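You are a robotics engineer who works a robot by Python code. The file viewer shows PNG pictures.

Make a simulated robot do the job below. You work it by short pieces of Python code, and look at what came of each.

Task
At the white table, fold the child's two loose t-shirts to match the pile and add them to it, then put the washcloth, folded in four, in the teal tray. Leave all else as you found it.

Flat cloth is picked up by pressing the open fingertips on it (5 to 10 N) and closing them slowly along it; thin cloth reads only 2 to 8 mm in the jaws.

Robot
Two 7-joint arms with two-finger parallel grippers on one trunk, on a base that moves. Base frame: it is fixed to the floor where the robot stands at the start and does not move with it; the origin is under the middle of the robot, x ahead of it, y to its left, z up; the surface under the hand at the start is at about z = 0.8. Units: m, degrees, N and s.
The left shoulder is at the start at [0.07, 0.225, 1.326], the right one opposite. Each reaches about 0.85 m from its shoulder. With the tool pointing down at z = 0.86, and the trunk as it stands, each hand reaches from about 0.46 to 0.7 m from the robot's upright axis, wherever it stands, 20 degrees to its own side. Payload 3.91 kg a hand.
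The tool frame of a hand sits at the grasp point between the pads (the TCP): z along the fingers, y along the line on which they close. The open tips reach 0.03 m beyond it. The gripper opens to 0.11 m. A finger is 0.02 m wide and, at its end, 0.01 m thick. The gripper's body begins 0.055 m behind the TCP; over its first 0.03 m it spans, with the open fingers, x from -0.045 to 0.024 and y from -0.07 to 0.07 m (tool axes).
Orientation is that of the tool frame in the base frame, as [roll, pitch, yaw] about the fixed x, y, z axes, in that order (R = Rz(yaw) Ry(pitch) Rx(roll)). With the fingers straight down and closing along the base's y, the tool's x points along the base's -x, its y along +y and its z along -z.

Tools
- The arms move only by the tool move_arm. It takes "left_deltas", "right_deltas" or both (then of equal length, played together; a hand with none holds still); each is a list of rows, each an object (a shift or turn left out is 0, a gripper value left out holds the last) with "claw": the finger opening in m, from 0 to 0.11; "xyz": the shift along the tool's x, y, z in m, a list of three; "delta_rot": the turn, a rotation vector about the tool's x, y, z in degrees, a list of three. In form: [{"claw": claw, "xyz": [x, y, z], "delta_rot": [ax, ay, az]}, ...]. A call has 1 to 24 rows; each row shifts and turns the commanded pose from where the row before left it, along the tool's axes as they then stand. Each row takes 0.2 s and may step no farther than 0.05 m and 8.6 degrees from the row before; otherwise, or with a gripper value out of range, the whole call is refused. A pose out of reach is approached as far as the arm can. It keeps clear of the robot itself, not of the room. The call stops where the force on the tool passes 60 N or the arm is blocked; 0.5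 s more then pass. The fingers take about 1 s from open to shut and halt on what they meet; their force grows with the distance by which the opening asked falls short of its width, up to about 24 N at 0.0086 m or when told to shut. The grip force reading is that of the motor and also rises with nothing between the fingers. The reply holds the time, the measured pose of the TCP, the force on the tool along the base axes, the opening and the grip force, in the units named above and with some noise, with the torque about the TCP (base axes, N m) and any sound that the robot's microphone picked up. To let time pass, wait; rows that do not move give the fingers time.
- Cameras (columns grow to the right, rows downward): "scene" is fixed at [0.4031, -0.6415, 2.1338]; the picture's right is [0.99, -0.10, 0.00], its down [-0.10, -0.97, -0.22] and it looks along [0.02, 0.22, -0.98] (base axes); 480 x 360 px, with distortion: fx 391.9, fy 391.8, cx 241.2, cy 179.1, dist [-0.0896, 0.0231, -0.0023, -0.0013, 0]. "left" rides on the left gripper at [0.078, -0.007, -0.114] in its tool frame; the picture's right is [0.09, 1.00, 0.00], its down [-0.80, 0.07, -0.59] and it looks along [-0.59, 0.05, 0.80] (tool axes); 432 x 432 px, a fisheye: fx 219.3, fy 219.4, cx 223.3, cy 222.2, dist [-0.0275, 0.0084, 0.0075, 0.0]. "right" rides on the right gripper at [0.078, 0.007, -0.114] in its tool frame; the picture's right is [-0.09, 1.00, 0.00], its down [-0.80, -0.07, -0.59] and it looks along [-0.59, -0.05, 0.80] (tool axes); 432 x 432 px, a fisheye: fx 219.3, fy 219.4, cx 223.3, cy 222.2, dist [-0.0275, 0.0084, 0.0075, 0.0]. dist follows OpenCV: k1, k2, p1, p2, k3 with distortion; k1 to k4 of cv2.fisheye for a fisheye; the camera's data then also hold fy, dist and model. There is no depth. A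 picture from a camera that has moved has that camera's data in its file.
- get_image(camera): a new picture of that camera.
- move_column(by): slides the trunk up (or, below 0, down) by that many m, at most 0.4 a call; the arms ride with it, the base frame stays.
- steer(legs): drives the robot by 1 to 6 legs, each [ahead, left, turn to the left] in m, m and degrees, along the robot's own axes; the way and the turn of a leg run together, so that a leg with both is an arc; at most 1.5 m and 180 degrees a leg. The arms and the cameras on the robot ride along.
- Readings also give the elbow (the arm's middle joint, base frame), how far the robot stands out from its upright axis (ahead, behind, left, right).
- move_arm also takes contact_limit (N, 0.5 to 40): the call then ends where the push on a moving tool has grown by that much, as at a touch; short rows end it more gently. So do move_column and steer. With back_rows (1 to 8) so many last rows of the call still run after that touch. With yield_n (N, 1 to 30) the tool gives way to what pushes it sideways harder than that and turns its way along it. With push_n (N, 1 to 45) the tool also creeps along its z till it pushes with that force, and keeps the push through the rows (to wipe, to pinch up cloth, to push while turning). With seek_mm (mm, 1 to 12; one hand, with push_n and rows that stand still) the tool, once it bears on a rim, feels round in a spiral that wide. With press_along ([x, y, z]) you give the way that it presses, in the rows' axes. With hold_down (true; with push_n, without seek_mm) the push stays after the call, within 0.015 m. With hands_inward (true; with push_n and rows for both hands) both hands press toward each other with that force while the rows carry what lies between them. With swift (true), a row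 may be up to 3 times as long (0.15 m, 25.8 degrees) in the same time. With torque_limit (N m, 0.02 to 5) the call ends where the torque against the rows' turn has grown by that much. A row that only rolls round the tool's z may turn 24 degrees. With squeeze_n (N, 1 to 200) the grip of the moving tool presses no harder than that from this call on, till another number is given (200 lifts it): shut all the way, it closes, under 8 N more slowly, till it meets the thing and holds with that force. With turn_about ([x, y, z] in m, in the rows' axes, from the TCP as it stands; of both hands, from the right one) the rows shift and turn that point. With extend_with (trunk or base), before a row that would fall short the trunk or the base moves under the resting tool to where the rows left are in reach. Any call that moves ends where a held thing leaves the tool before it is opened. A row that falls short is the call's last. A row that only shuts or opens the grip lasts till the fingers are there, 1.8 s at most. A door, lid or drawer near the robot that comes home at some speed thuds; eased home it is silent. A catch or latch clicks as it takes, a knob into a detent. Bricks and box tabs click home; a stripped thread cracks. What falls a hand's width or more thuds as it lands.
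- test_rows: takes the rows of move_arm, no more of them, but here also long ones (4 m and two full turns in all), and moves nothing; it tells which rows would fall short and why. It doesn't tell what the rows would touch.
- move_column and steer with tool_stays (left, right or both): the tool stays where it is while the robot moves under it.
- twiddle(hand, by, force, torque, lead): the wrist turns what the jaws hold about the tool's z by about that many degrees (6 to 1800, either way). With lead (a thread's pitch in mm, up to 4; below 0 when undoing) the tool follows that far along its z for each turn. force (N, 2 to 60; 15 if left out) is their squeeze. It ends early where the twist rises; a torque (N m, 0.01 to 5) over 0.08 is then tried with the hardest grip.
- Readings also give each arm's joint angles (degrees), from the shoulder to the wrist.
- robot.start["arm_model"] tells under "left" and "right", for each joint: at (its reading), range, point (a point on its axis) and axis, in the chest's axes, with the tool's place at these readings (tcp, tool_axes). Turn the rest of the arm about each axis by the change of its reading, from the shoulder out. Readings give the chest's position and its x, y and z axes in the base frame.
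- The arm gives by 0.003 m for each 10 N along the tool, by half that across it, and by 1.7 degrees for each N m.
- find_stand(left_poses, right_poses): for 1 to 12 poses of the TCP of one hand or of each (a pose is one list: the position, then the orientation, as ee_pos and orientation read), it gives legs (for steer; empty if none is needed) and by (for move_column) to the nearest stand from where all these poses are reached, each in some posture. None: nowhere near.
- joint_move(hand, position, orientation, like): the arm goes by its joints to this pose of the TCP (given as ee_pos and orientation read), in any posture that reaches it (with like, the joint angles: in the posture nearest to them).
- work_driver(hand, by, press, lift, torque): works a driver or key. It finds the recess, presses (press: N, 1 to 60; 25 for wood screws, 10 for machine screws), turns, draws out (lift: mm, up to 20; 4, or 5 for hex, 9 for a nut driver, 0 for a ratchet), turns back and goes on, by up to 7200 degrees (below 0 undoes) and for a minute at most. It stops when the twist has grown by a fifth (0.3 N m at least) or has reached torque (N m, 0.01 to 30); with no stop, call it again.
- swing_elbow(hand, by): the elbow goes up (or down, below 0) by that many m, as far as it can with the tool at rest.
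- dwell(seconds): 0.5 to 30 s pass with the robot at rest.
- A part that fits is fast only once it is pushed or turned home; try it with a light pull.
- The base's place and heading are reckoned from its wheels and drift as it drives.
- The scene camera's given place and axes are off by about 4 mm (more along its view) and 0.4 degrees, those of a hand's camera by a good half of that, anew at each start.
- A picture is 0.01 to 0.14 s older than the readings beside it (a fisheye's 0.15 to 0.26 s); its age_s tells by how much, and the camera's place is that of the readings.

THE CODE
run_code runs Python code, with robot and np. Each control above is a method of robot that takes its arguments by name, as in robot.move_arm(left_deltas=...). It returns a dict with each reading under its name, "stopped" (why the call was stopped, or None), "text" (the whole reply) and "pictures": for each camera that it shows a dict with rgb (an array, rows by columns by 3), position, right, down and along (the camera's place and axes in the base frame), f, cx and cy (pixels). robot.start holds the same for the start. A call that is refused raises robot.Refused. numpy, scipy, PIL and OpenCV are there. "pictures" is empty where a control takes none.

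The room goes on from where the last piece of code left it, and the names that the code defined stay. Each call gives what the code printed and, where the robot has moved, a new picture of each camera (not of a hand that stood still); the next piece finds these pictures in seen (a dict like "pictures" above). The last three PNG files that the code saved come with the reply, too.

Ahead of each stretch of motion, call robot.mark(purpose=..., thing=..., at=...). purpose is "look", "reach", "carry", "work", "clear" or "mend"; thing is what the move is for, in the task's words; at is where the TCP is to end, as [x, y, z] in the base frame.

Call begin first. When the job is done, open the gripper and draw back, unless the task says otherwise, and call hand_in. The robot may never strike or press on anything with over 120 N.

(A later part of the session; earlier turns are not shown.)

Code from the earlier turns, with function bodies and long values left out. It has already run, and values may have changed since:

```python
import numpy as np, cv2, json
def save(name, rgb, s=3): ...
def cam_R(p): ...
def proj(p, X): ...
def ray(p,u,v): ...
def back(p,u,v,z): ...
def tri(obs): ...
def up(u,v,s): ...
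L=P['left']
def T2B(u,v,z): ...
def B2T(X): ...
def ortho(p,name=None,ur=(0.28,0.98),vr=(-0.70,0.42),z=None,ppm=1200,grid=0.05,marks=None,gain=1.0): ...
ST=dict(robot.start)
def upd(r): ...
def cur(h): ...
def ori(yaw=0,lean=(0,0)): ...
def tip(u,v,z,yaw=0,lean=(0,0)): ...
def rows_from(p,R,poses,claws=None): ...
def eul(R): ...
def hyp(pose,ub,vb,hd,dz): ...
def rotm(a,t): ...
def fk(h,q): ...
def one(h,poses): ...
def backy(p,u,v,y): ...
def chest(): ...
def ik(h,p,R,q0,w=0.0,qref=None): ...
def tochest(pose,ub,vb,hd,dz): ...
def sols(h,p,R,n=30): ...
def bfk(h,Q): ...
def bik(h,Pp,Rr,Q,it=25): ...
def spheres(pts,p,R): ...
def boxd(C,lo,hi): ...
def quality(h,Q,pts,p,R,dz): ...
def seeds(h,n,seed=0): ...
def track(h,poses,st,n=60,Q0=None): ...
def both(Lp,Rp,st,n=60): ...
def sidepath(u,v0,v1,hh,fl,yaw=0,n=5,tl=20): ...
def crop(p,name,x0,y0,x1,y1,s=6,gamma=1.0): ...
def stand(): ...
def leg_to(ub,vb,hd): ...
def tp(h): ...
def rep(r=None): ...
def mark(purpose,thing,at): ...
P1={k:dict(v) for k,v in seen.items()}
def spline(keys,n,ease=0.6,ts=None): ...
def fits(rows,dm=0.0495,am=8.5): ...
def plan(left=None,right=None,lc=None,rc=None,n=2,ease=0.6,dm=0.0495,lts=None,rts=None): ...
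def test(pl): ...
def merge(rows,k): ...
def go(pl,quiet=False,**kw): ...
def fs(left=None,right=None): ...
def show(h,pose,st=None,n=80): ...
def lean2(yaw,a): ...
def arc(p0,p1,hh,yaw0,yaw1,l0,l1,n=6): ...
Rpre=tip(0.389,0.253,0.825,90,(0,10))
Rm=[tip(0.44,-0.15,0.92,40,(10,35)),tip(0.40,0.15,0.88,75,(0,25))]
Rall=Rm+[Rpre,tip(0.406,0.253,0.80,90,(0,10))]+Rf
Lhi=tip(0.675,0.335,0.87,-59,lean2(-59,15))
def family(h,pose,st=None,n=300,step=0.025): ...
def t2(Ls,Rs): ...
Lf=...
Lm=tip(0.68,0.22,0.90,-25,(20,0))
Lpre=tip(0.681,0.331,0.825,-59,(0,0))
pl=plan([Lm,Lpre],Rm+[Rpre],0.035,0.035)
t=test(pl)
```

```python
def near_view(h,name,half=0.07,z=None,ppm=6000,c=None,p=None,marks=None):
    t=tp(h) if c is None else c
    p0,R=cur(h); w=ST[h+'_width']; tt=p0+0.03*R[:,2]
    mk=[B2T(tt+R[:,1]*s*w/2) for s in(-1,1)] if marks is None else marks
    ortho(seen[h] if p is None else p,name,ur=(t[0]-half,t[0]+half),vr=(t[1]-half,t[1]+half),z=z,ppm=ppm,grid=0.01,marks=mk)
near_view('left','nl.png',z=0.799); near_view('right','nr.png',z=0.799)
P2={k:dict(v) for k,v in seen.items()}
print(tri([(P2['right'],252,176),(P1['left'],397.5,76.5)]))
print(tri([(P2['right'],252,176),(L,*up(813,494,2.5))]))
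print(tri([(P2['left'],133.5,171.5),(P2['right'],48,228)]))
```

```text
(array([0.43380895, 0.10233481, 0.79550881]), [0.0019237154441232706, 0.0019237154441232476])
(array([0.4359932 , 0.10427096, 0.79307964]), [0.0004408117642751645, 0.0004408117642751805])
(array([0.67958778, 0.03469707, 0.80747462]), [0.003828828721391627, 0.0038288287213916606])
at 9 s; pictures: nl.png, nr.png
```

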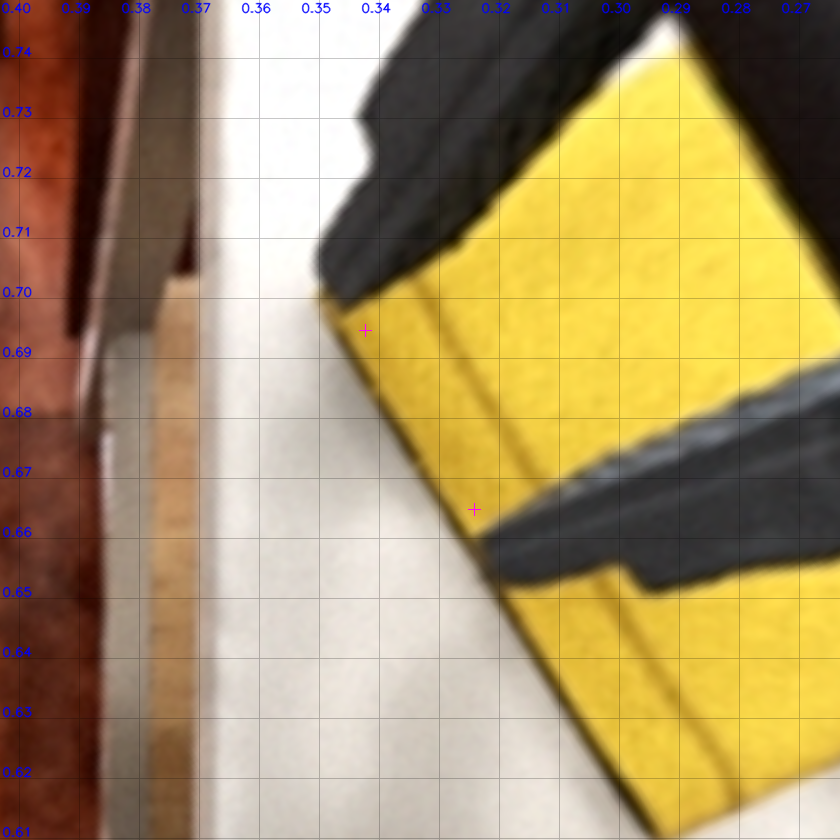

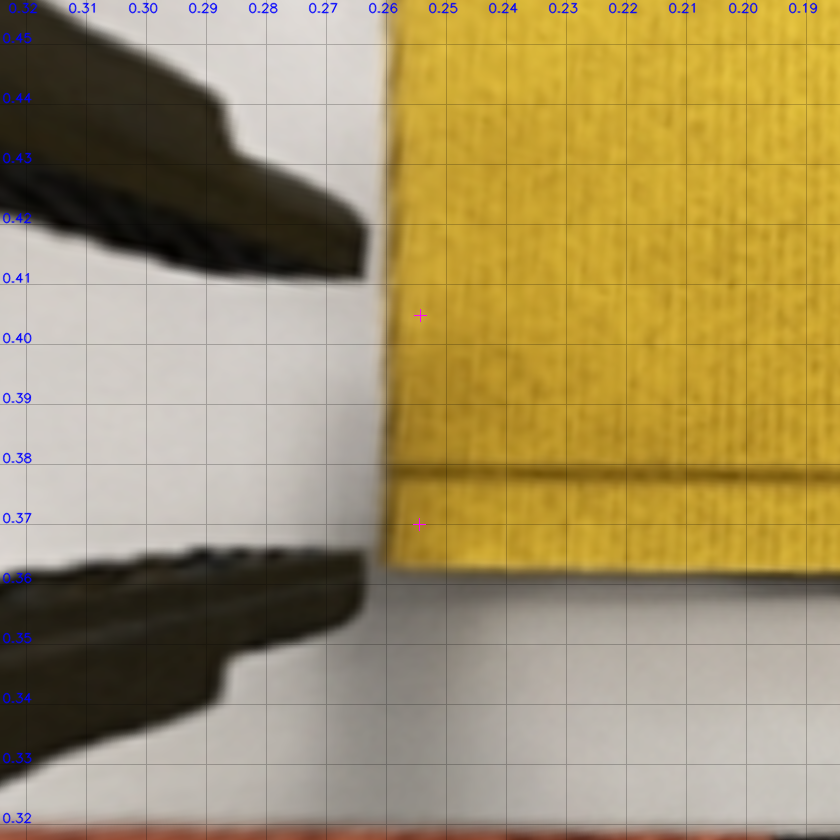

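```python
Lg=tip(0.6815,0.327,0.805,-59,(0,0)); Rg=tip(0.3915,0.253,0.806,90,(0,10))
mark('reach','yellow t-shirt',Lg[0])
go(plan([Lg],[Rg],n=2),quiet=True)
r=go({'left_deltas':[{}]*4,'right_deltas':[{}]*4},push_n=7)
```

```text
NOTE ["left joints allow a turn about the tool's z of: [210.0, -180.0]", "right joints allow a turn about the tool's z of: [220.0, -170.0]"]
NOTE ["left joints allow a turn about the tool's z of: [210.0, -170.0]", "right joints allow a turn about the tool's z of: [220.0, -170.0]"]
left tip [0.6816 0.3261 0.8028] w 0.035 gf 0.1 F [-0.6, -0.1, 5.8] q [18.4, 3.4, 7.7, 70.7, -40.5, -89.1, -26.0]
right tip [0.392  0.2533 0.8037] w 0.0346 gf 0.0 F [-0.2, -0.9, 7.7] q [39.6, -5.0, -88.7, 80.0, -69.9, -47.9, 69.4]
stand [ 0.144  0.084 -1.1    0.   ] t 10.7
at 11 s; pictures: scene, right, left
```

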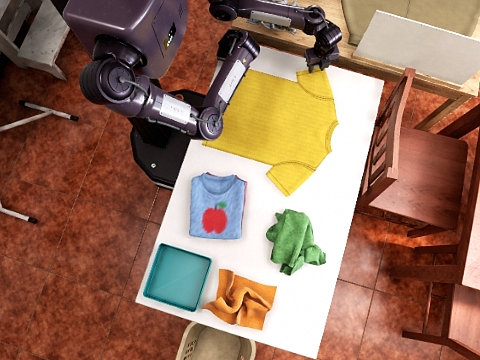

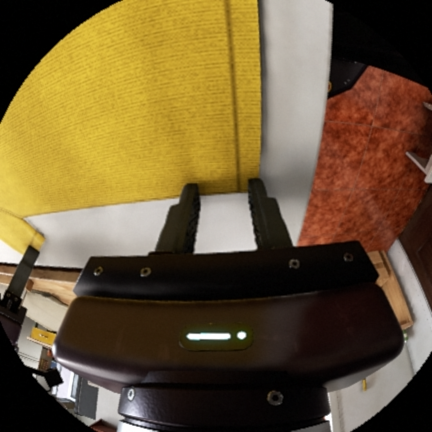

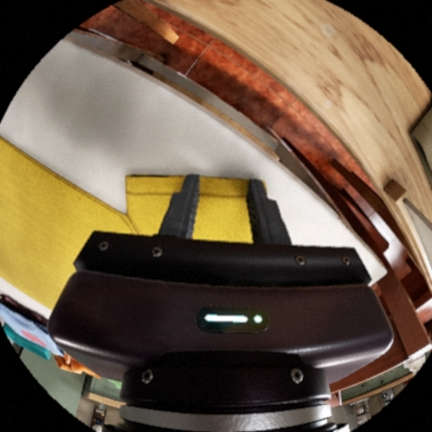

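```python
ZT=0.80
def close_rows(h,shift=(0,0,0),n=5,tail=2):
    p,R=cur(h); w=ST[h+'_width']; d=R.T@T2B(*shift)/n
    return [{'claw':float(max(0,w*(1-(i+1)/n))),'xyz':[float(x) for x in d]} for i in range(n)]+[{'claw':0.0}]*tail
mark('work','yellow t-shirt',cur('left')[0])
r=go({'left_deltas':close_rows('left'),'right_deltas':close_rows('right',(0.014,0,0))},push_n=7)
crop(seen['left'],'c1.png',120,130,330,270,5) if False else None
```

```text
NOTE ["left joints allow a turn about the tool's z of: [210.0, -180.0]", "right joints allow a turn about the tool's z of: [210.0, -170.0]"]
left tip [0.6817 0.3263 0.8029] w 0.0053 gf 4.6 F [-0.9, 0.3, 7.2] q [18.4, 3.4, 7.7, 70.7, -40.5, -88.9, -26.0]
right tip [0.4048 0.254  0.8038] w 0.0053 gf 2.4 F [-1.7, 1.7, 7.0] q [40.6, -5.4, -87.8, 78.1, -70.0, -46.5, 67.8]
stand [ 0.144  0.084 -1.1   -0.   ] t 12.3
at 12 s; pictures: scene, right, left
```

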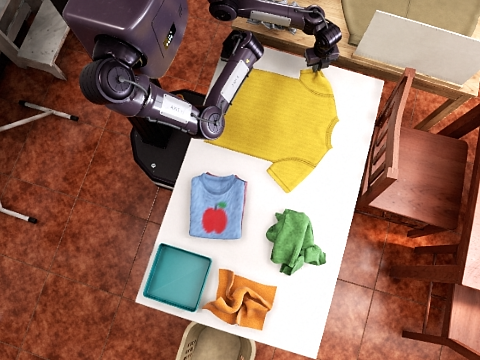

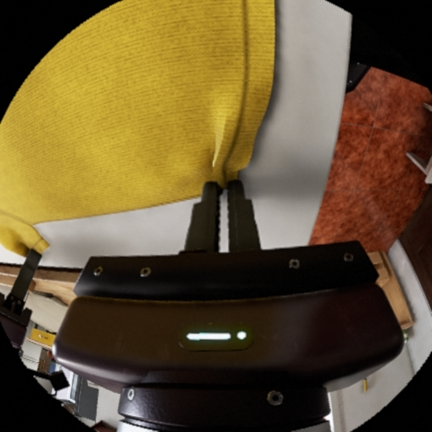

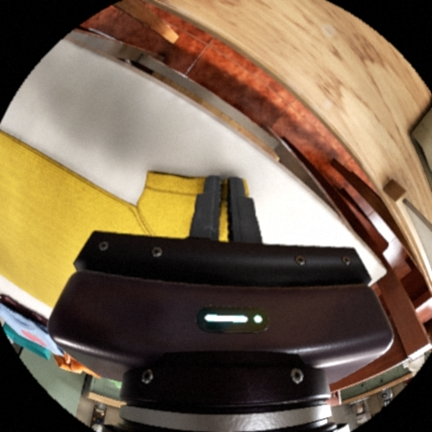

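```python
crop(seen['left'],'c1.png',120,130,300,260,6,0.7); crop(seen['right'],'c2.png',130,100,310,250,6,0.7)
def arc(p0,p1,hh,yaw0,yaw1,l0,l1,n=8,pw=(1,1)):
    out=[]; p0=np.array(p0,float); p1=np.array(p1,float)
    for s in np.arange(1,n+1)/n:
        w=(1-np.cos(np.pi*s))/2; w=0.7*w+0.3*s; p=p0+(p1-p0)*w; p[2]=p0[2]+(p1[2]-p0[2])*s+hh*np.sin(np.pi*s)
        out.append(tip(*p,yaw0+(yaw1-yaw0)*s,tuple(np.array(l0)+(np.array(l1)-np.array(l0))*s**np.array(pw))))
    return out
for l1 in ((30,25),(32,15),(32,8)):
    Lf=arc(tp('left'),(0.681,0.056,0.822),0.105,-59,-59,(0,0),l1,pw=(0.6,1.6))
    Rf=arc(tp('right'),(0.403,0.131,0.820),0.043,90,90,(0,10),(0,48))
    ts=np.arange(9)
    pl=plan(Lf,Rf,n=16,lts=ts,rts=ts); print(l1,test(pl))
```

```text
(30, 25) (16, 'every row is in reach')
(32, 15) (16, 'every row is in reach')
(32, 8) (16, 'every row is in reach')
at 12 s; pictures: scene, c1.png, c2.png
```

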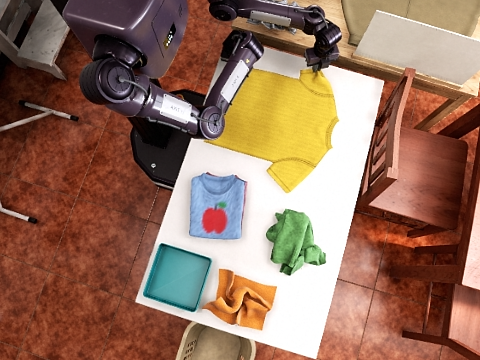

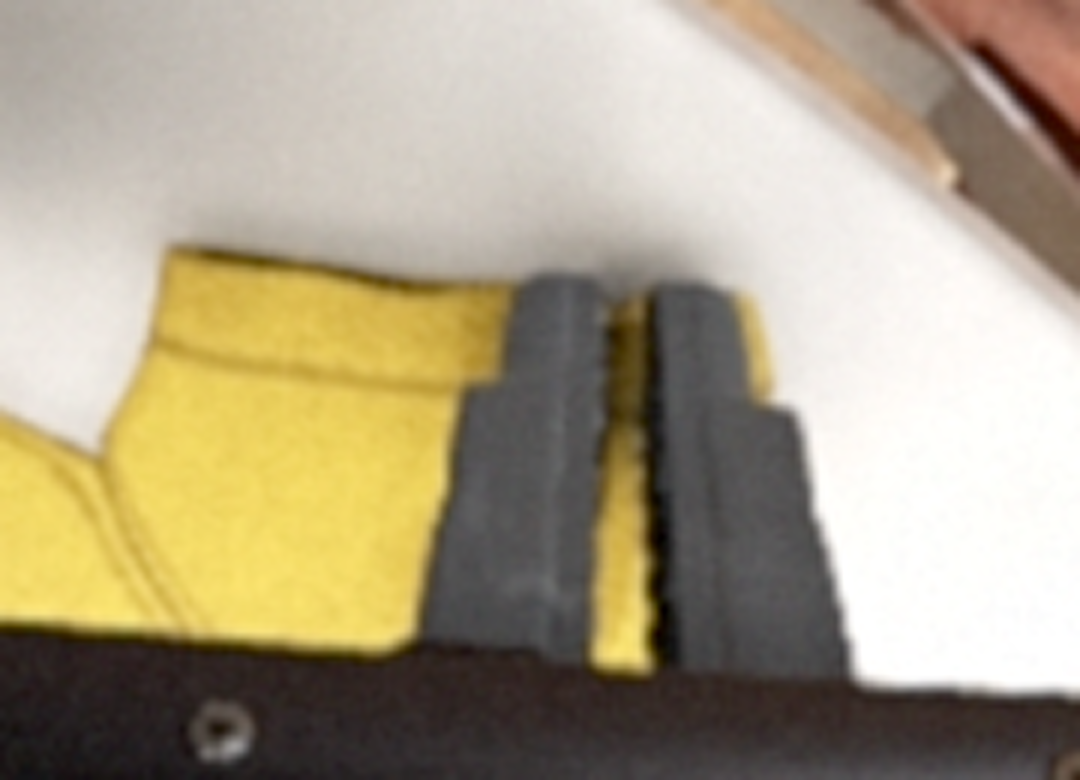

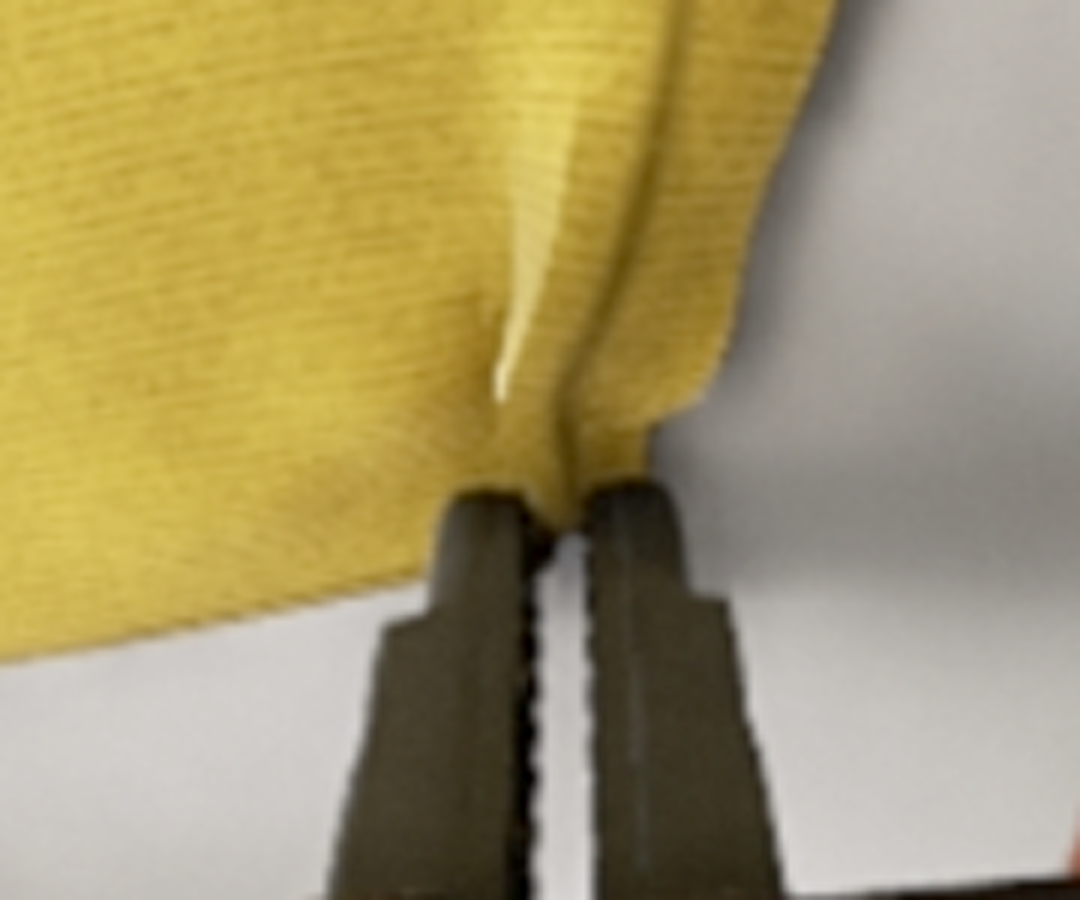

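```python
Lf=arc(tp('left'),(0.681,0.056,0.824),0.105,-59,-59,(0,0),(30,25),pw=(0.6,1.6))
Rf=arc(tp('right'),(0.403,0.131,0.822),0.043,90,90,(0,10),(0,48))
pl=plan(Lf,Rf,n=16,lts=ts,rts=ts)
mark('work','yellow t-shirt',Lf[-1][0])
r=go(pl)
```

```text
NOTE ["left joints allow a turn about the tool's z of: [170.0, -130.0]", "right joints allow a turn about the tool's z of: [190.0, -220.0]"]
left tip [0.6815 0.0553 0.8213] w 0.0046 gf 3.2 F [0.7, 0.9, 1.1] q [40.0, -3.3, -75.3, 58.5, -14.7, -87.4, 23.2]
right tip [0.4042 0.1288 0.819 ] w 0.0027 gf 23.8 F [0.7, 1.0, -0.5] q [28.3, 45.3, -86.4, 108.3, -22.9, -10.3, 25.4]
stand [ 0.144  0.084 -1.1   -0.   ] t 16.6
at 17 s; pictures: scene, right, left
```

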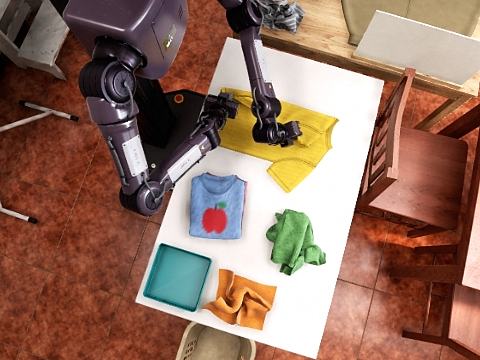

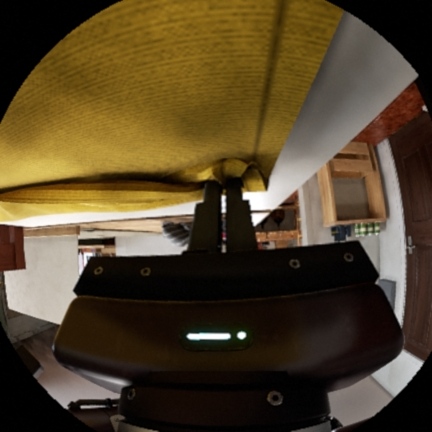

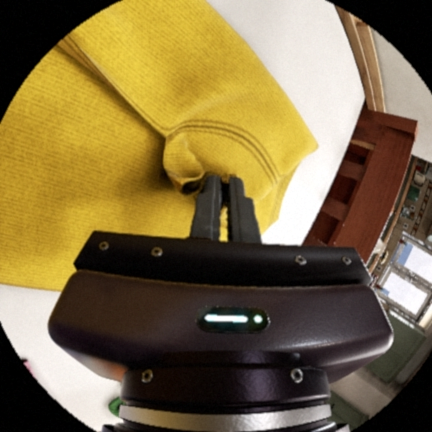

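```python
ortho(seen['scene'],'o_scene.png',ur=(0.30,0.88),vr=(-0.22,0.32),z=0.805,ppm=1700);
ortho(seen['left'],'o_left.png',ur=(0.40,0.88),vr=(-0.12,0.28),z=0.808,ppm=2000);
crop(seen['left'],'c1.png',100,90,330,260,5,0.8)
```

```text
at 17 s; pictures: o_scene.png, o_left.png, c1.png
```

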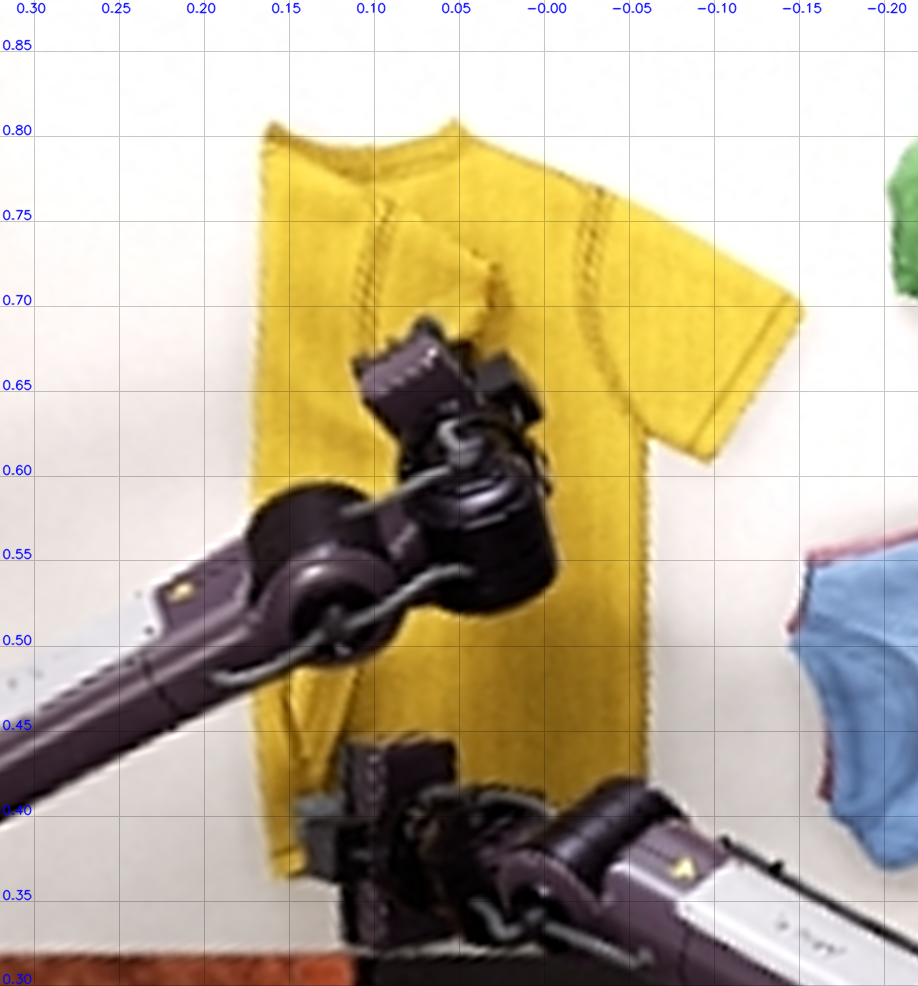

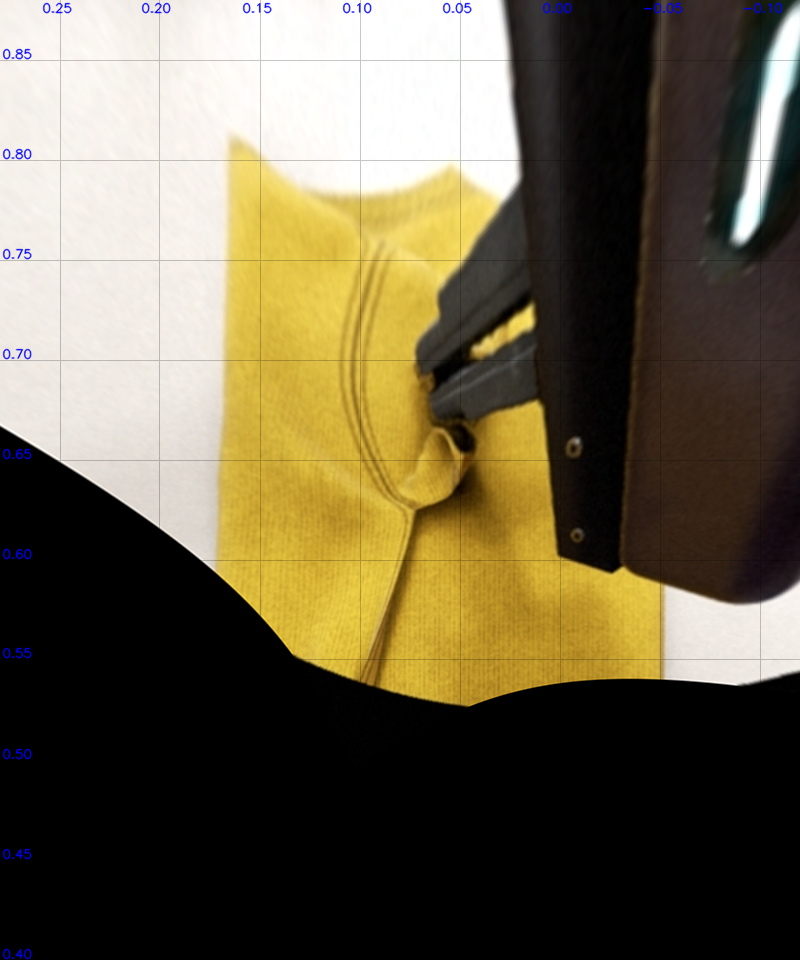

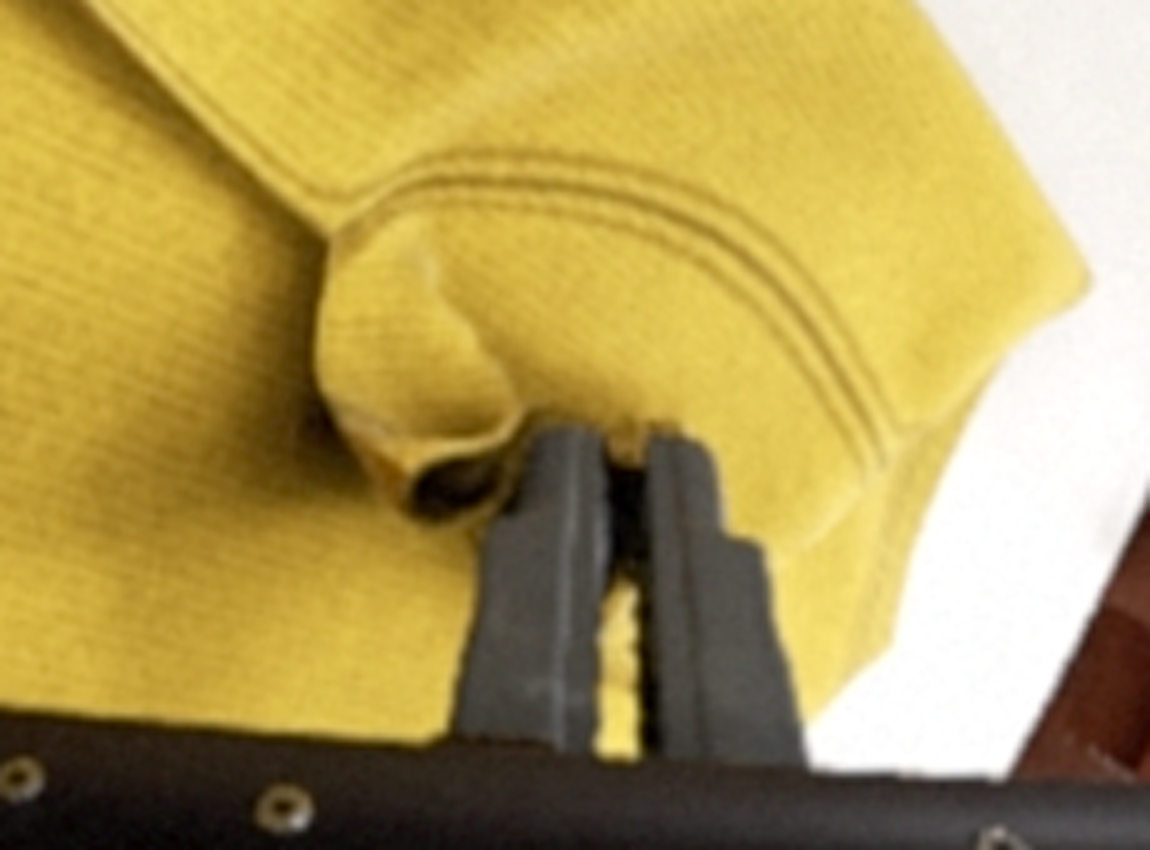

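```python
Lk=[tip(0.681,0.11,0.905,-59,(29,20)),tip(0.681,0.19,0.945,-59,(26,12)),tip(0.681,0.232,0.915,-59,(22,8)),tip(0.681,0.18,0.905,-59,(27,18)),tip(0.681,0.108,0.848,-59,(28,32))]
Rk=[tip(0.403,0.150,0.865,90,(0,42)),tip(0.403,0.19,0.885,90,(0,32)),tip(0.403,0.226,0.855,90,(0,25)),tip(0.403,0.195,0.858,90,(0,40)),tip(0.403,0.166,0.848,90,(0,52))]
ts5=np.arange(6)
pl=plan(Lk,Rk,n=18,lts=ts5,rts=ts5,ease=0.3); t=test(pl); print(t)
if 'every' in t[1]:
    mark('mend','yellow t-shirt',Lk[-1][0]); r=go(pl)
```

```text
(18, 'every row is in reach')
NOTE ["left joints allow a turn about the tool's z of: [260.0, 0.0]", "right joints allow a turn about the tool's z of: [180.0, -80.0]"]
left tip [0.6807 0.1091 0.8475] w 0.0046 gf 2.9 F [-0.7, -0.6, 1.8] q [39.0, -2.0, -84.3, 59.5, 50.6, -95.4, -35.8]
right tip [0.4024 0.167  0.8482] w 0.0027 gf 24.1 F [-2.0, 2.2, -0.5] q [31.3, 42.0, -88.7, 109.8, -21.2, -10.2, 29.1]
stand [ 0.144  0.084 -1.1    0.   ] t 21.9
at 22 s; pictures: scene, right, left
```

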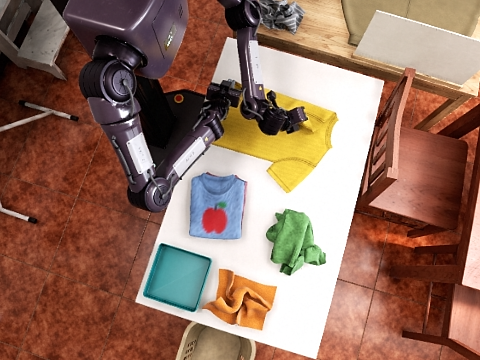

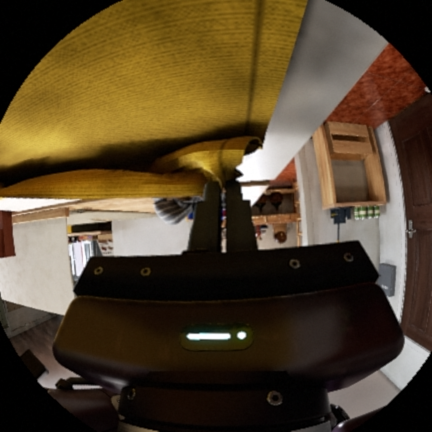

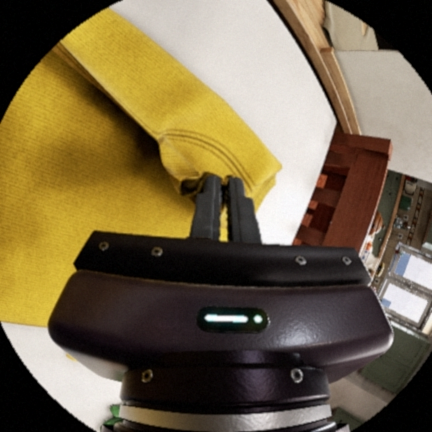

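```python
ortho(seen['scene'],'o_scene.png',ur=(0.30,0.88),vr=(-0.22,0.32),z=0.805,ppm=1700);
ortho(seen['left'],'o_left.png',ur=(0.40,0.88),vr=(-0.12,0.28),z=0.808,ppm=2000);
crop(seen['right'],'c1.png',60,90,330,260,4,0.7)
```

```text
at 22 s; pictures: o_scene.png, o_left.png, c1.png
```

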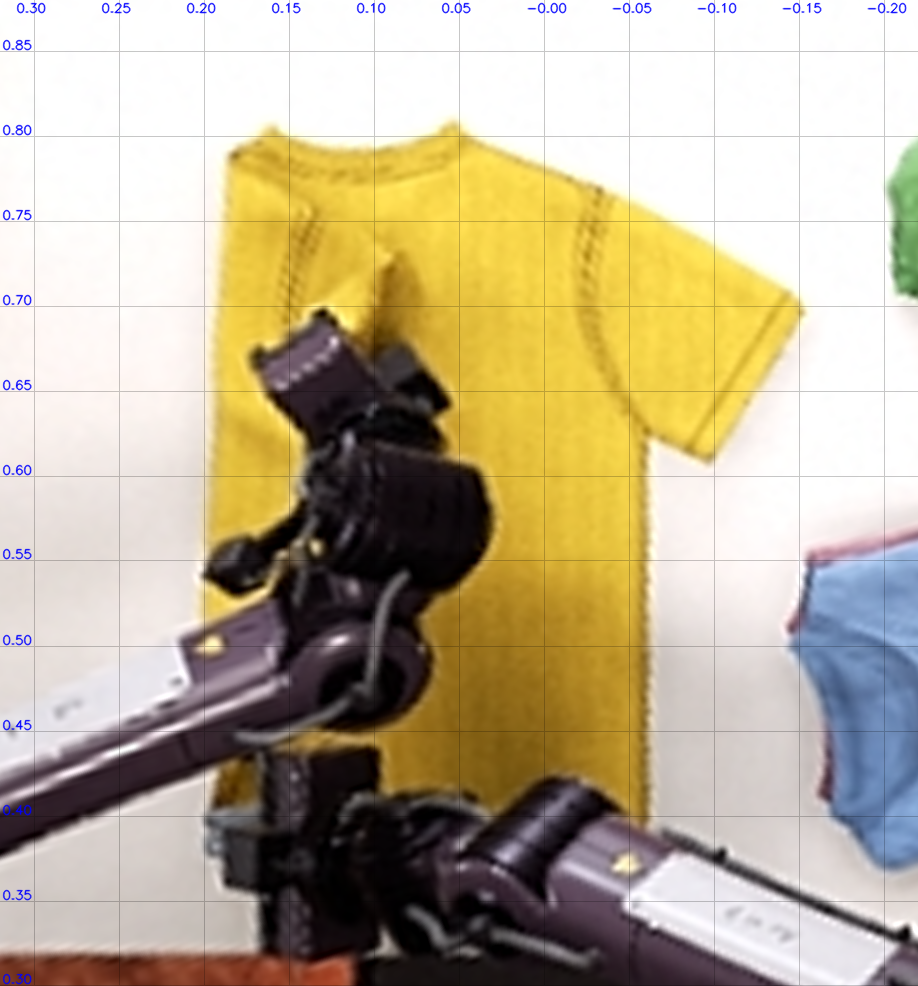

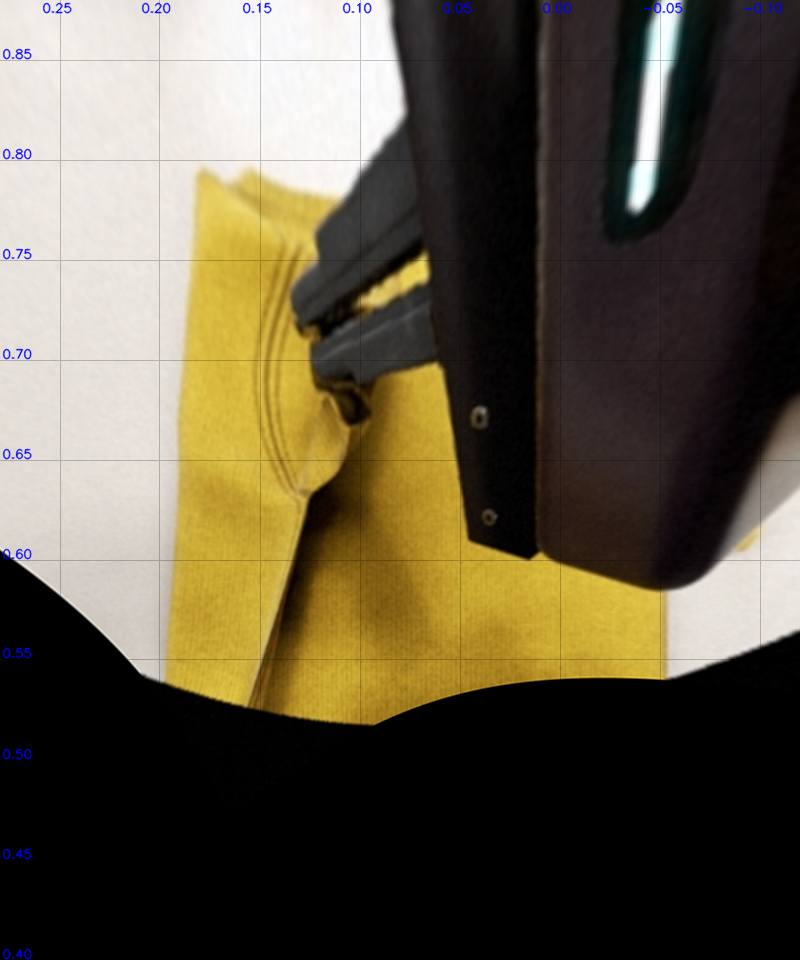

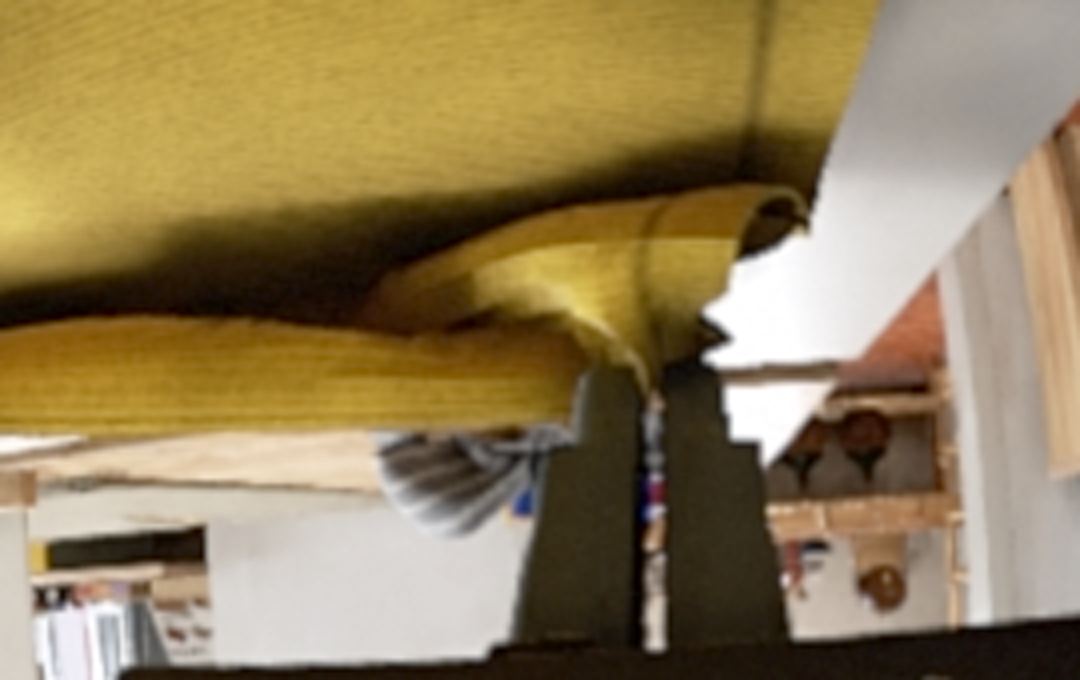

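```python
def cat(*pls):
    return {h:sum((p[h] for p in pls),[]) for h in pls[0]}
def seq(h,segs):
    """segs: list of (keys, n, claw, ease); returns rows"""
    c=cur(h); ps=[]; cl=[]; c0=c
    for keys,n,claw,ease in segs:
        q=spline([c]+list(keys),n,ease); ps+=q; cl+=[claw]*n; c=q[-1]
    return rows_from(*c0,ps,cl)
La=tip(0.681,0.085,0.842,-59,(28,32)); Ra=tip(0.400,0.140,0.838,90,(0,52))
Lb=[tip(0.675,0.04,0.86,-59,(28,25)),tip(0.60,0.06,0.92,-62,(22,0))]; Rb=[tip(0.40,0.08,0.86,85,(0,48)),tip(0.46,-0.10,0.92,70,(10,30))]
pl={'left_deltas':seq('left',[([La],4,0.035,0),(Lb,8,0.035,0.4)]),'right_deltas':seq('right',[([Ra],4,0.035,0),(Rb,8,0.035,0.4)])}
print([fits(v) for v in pl.values()]); t=test(pl); print(t)
if 'every' in t[1]:
    mark('clear','yellow t-shirt',Lb[-1][0]); r=go(pl)
```

```text
[True, True]
(12, 'every row is in reach')
NOTE ["left joints allow a turn about the tool's z of: [220.0, -10.0]", "right joints allow a turn about the tool's z of: [120.0, -220.0]"]
left tip [0.6004 0.0596 0.9199] w 0.0346 gf 0.1 F [0.8, 0.6, -0.6] q [22.0, 9.7, -64.8, 101.4, 51.1, -94.7, -46.9]
right tip [ 0.4604 -0.0993  0.9196] w 0.0346 gf 0.1 F [-0.9, 1.1, -0.8] q [38.6, 85.0, -75.4, 130.8, -37.2, -6.5, 50.2]
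stand [ 0.144  0.084 -1.1    0.   ] t 25.7
at 26 s; pictures: scene, right, left
```

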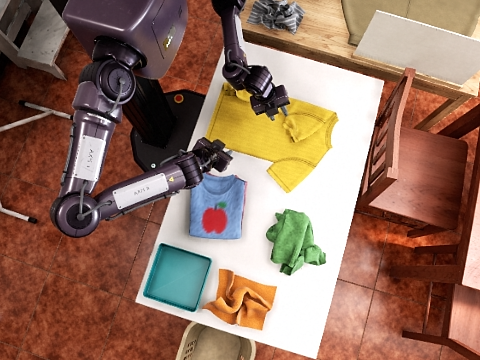

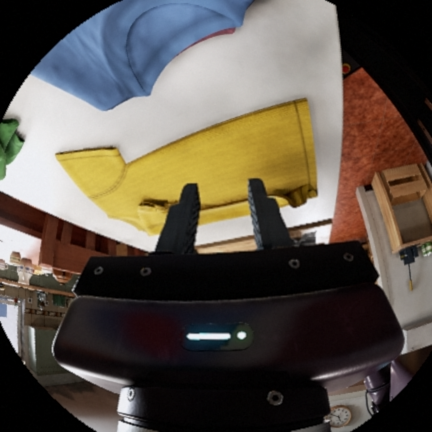

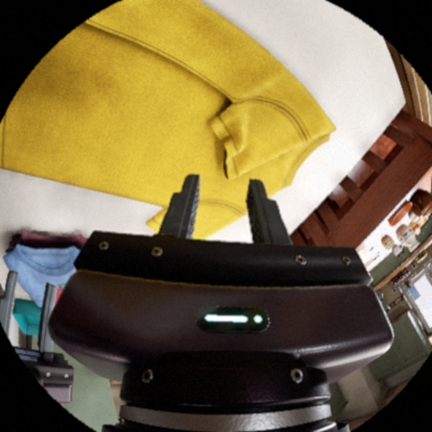

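```python
ortho(seen['scene'],'o_scene.png',ur=(0.30,0.88),vr=(-0.22,0.32),z=0.805,ppm=1700);
ortho(seen['right'],'o_right.png',ur=(0.30,0.88),vr=(-0.22,0.32),z=0.803,ppm=1700);
crop(seen['right'],'c1.png',200,140,340,240,8,0.7)
```

```text
at 26 s; pictures: o_scene.png, o_right.png, c1.png
```

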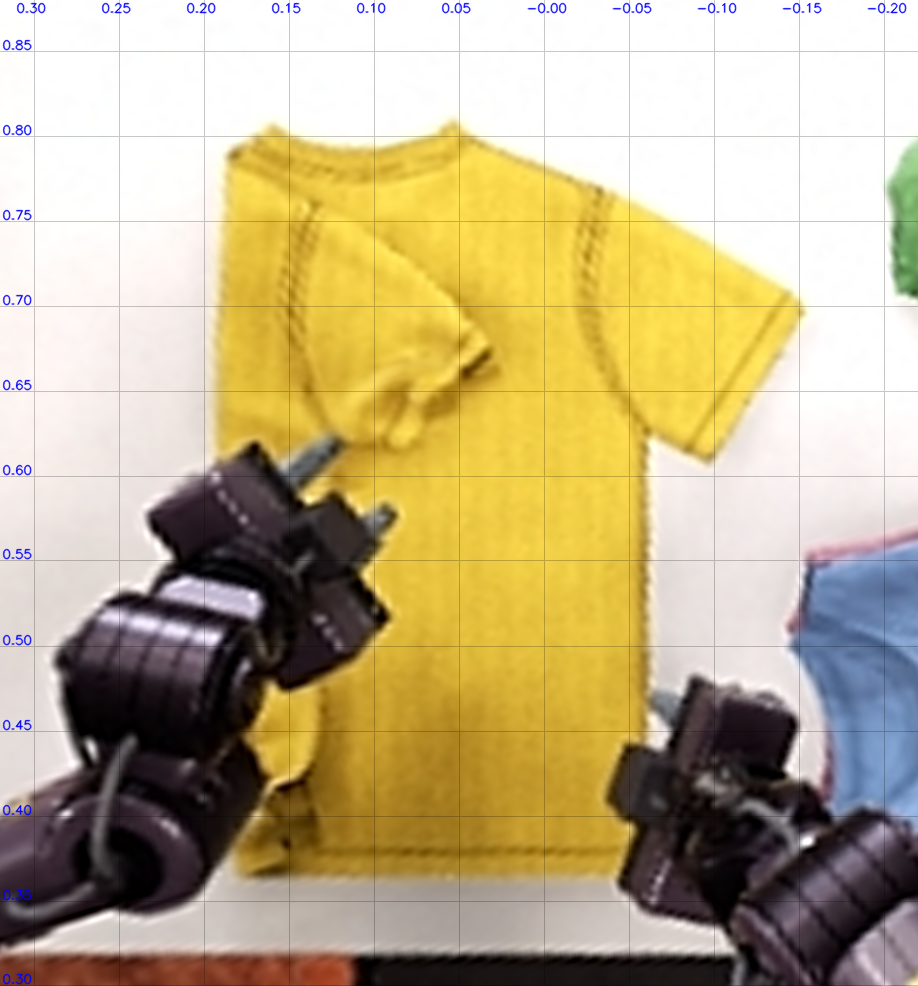

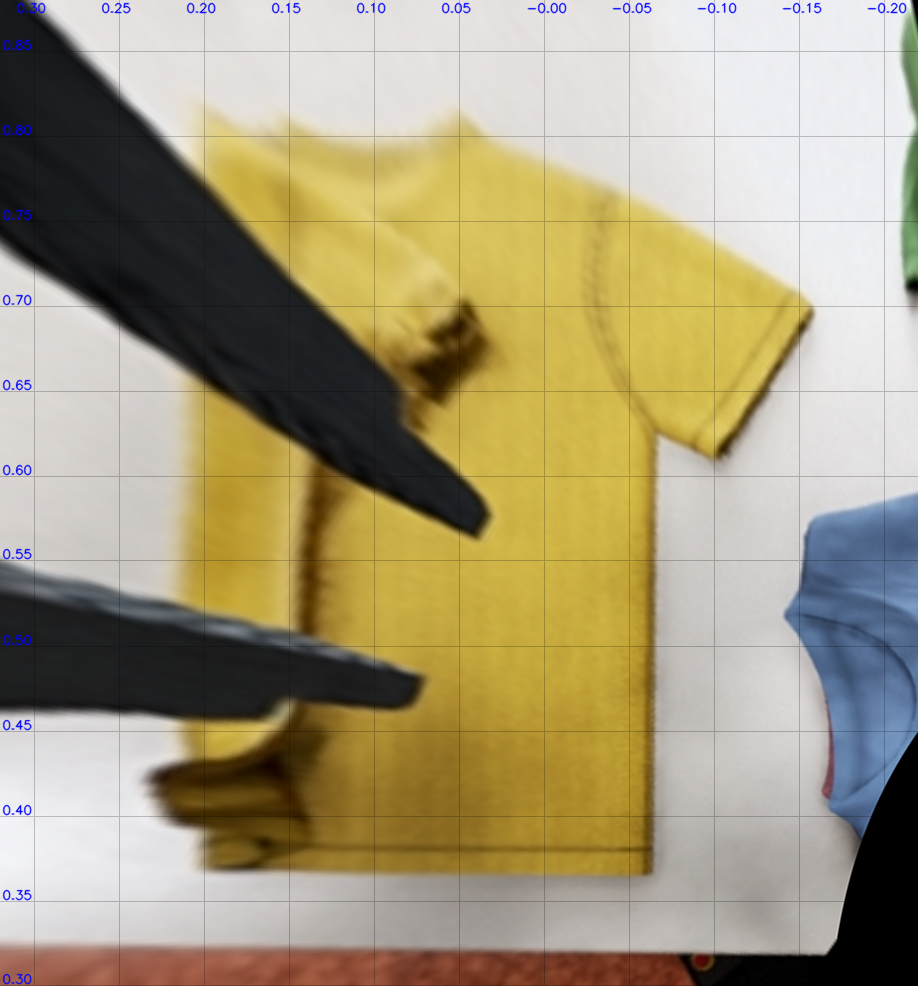

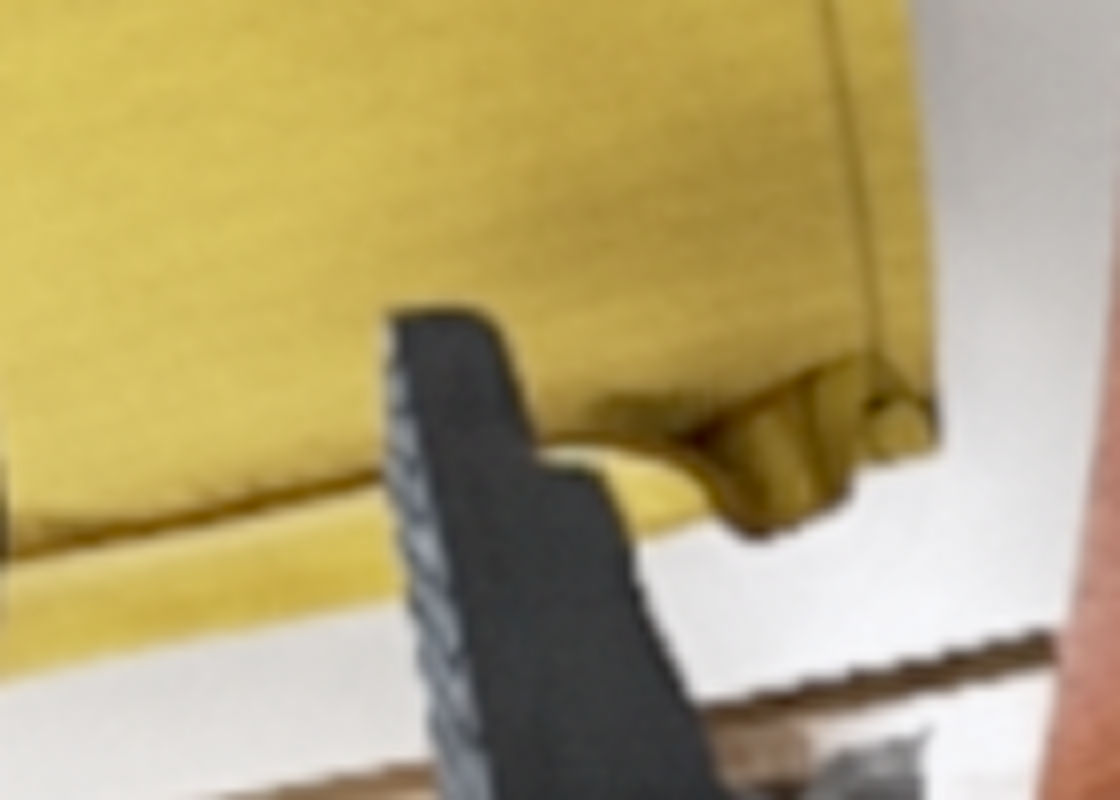

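```python
def rfold(l0L,l0R,c=0.103,lendR=(28,-30)):
    Lk=[tip(0.403,-0.035,0.828,-90,(0,l0L-5)),tip(0.403,c-0.108,0.850,-90,(0,-28)),tip(0.403,c-0.08,0.855,-90,(0,-42)),tip(0.403,c-0.052,0.845,-90,(0,-52))]
    a=lean2(58,l0R)
    Rk=[tip(0.68,-0.095,0.852,58,(a[0]+10,a[1]-5)),tip(0.68,c-0.115,0.905,58,(24,-5)),tip(0.68,c-0.06,0.895,58,(27,lendR[1]*0.6)),tip(0.68,c,0.845,58,lendR)]
    return Lk,Rk
Lw=[tip(0.50,0.19,0.90,-80,(10,5)),tip(0.405,0.195,0.835,-90,(0,10)),tip(0.405,0.15,0.822,-90,(0,8)),tip(0.40,0.095,0.815,-90,(0,0)),tip(0.394,0.0,0.84,-90,(0,-10))]
for l0R in (0,15,25):
  for lend in ((28,-30),(28,-15)):
    a=lean2(58,l0R)
    Lk,Rk=rfold(-10,l0R,lendR=lend)
    Ls=Lw+[tip(0.392,-0.055,0.825,-90,(0,-10)),tip(0.403,-0.055,0.803,-90,(0,-10))]+Lk
    Rpre=tip(0.68,-0.1325,0.825,58,a)
    Rs=[tip(0.55,-0.13,0.90,65,(10,20)),tip(0.62,-0.135,0.87,60,(10,15)),tip(0.66,-0.135,0.85,58,a),Rpre,Rpre,Rpre,tip(0.68,-0.1325,0.803,58,a)]+Rk
    print(l0R,lend,t2(Ls,Rs))
```

```text
0 (28, -30) left hand would fall short: row 9 (row 9: the arm would meet the robot's body; short by 0.01 m and 3.0 degrees) | right hand would fall short: row 11 (row 11: the arm would meet the robot's body; short by 0.018 m and 3.0 degrees; no clear posture reaches the last pose from here; it does with the base -0.071 m ahead and 0.071 to the left and the trunk moved by -0.15)
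0 (28, -15) left hand would fall short: row 9 (row 9: the arm would meet the robot's body; short by 0.01 m and 3.0 degrees)
15 (28, -30) left hand would fall short: row 9 (row 9: the arm would meet the robot's body; short by 0.01 m and 3.0 degrees)
15 (28, -15) left hand would fall short: row 9 (row 9: the arm would meet the robot's body; short by 0.01 m and 3.0 degrees)
25 (28, -30) left hand would fall short: row 9 (row 9: the arm would meet the robot's body; short by 0.01 m and 3.0 degrees)
25 (28, -15) left hand would fall short: row 9 (row 9: the arm would meet the robot's body; short by 0.01 m and 3.0 degrees)
at 26 s; pictures: scene
```

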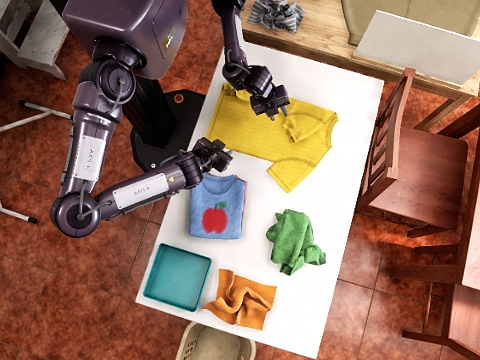

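```python
a=lean2(58,25)
Lpre=tip(0.392,-0.055,0.825,-90,(0,-10)); Rpre=tip(0.677,-0.137,0.825,58,a)
pl=plan(Lw+[Lpre],[tip(0.58,-0.15,0.90,62,(12,22)),Rpre],0.028,0.028,n=20,ease=0.4); t=test(pl); print(t)
if 'every' in t[1]:
    mark('reach','yellow t-shirt',Lpre[0]); r=go(pl)
    near_view('left','nl.png',z=0.803); near_view('right','nr.png',z=0.803)
    ortho(seen['left'],'o_left.png',ur=(0.30,0.70),vr=(-0.15,0.30),z=0.805,ppm=2000);
```

```text
(20, 'every row is in reach')
NOTE ["left joints allow a turn about the tool's z of: [280.0, -20.0]", "right joints allow a turn about the tool's z of: [200.0, -250.0]"]
left tip [ 0.391  -0.055   0.8248] w 0.0277 gf 0.2 F [-0.1, 1.6, 0.1] q [-5.3, -4.5, -64.9, 95.0, 45.6, -86.4, -70.6]
right tip [ 0.677  -0.1384  0.8262] w 0.0277 gf 0.1 F [-0.4, 1.4, 0.1] q [50.9, 50.2, -75.7, 79.9, -48.4, -4.9, 48.8]
stand [ 0.144  0.084 -1.1    0.   ] t 31.0
at 31 s; pictures: scene, right, left, nl.png, nr.png, o_left.png
```

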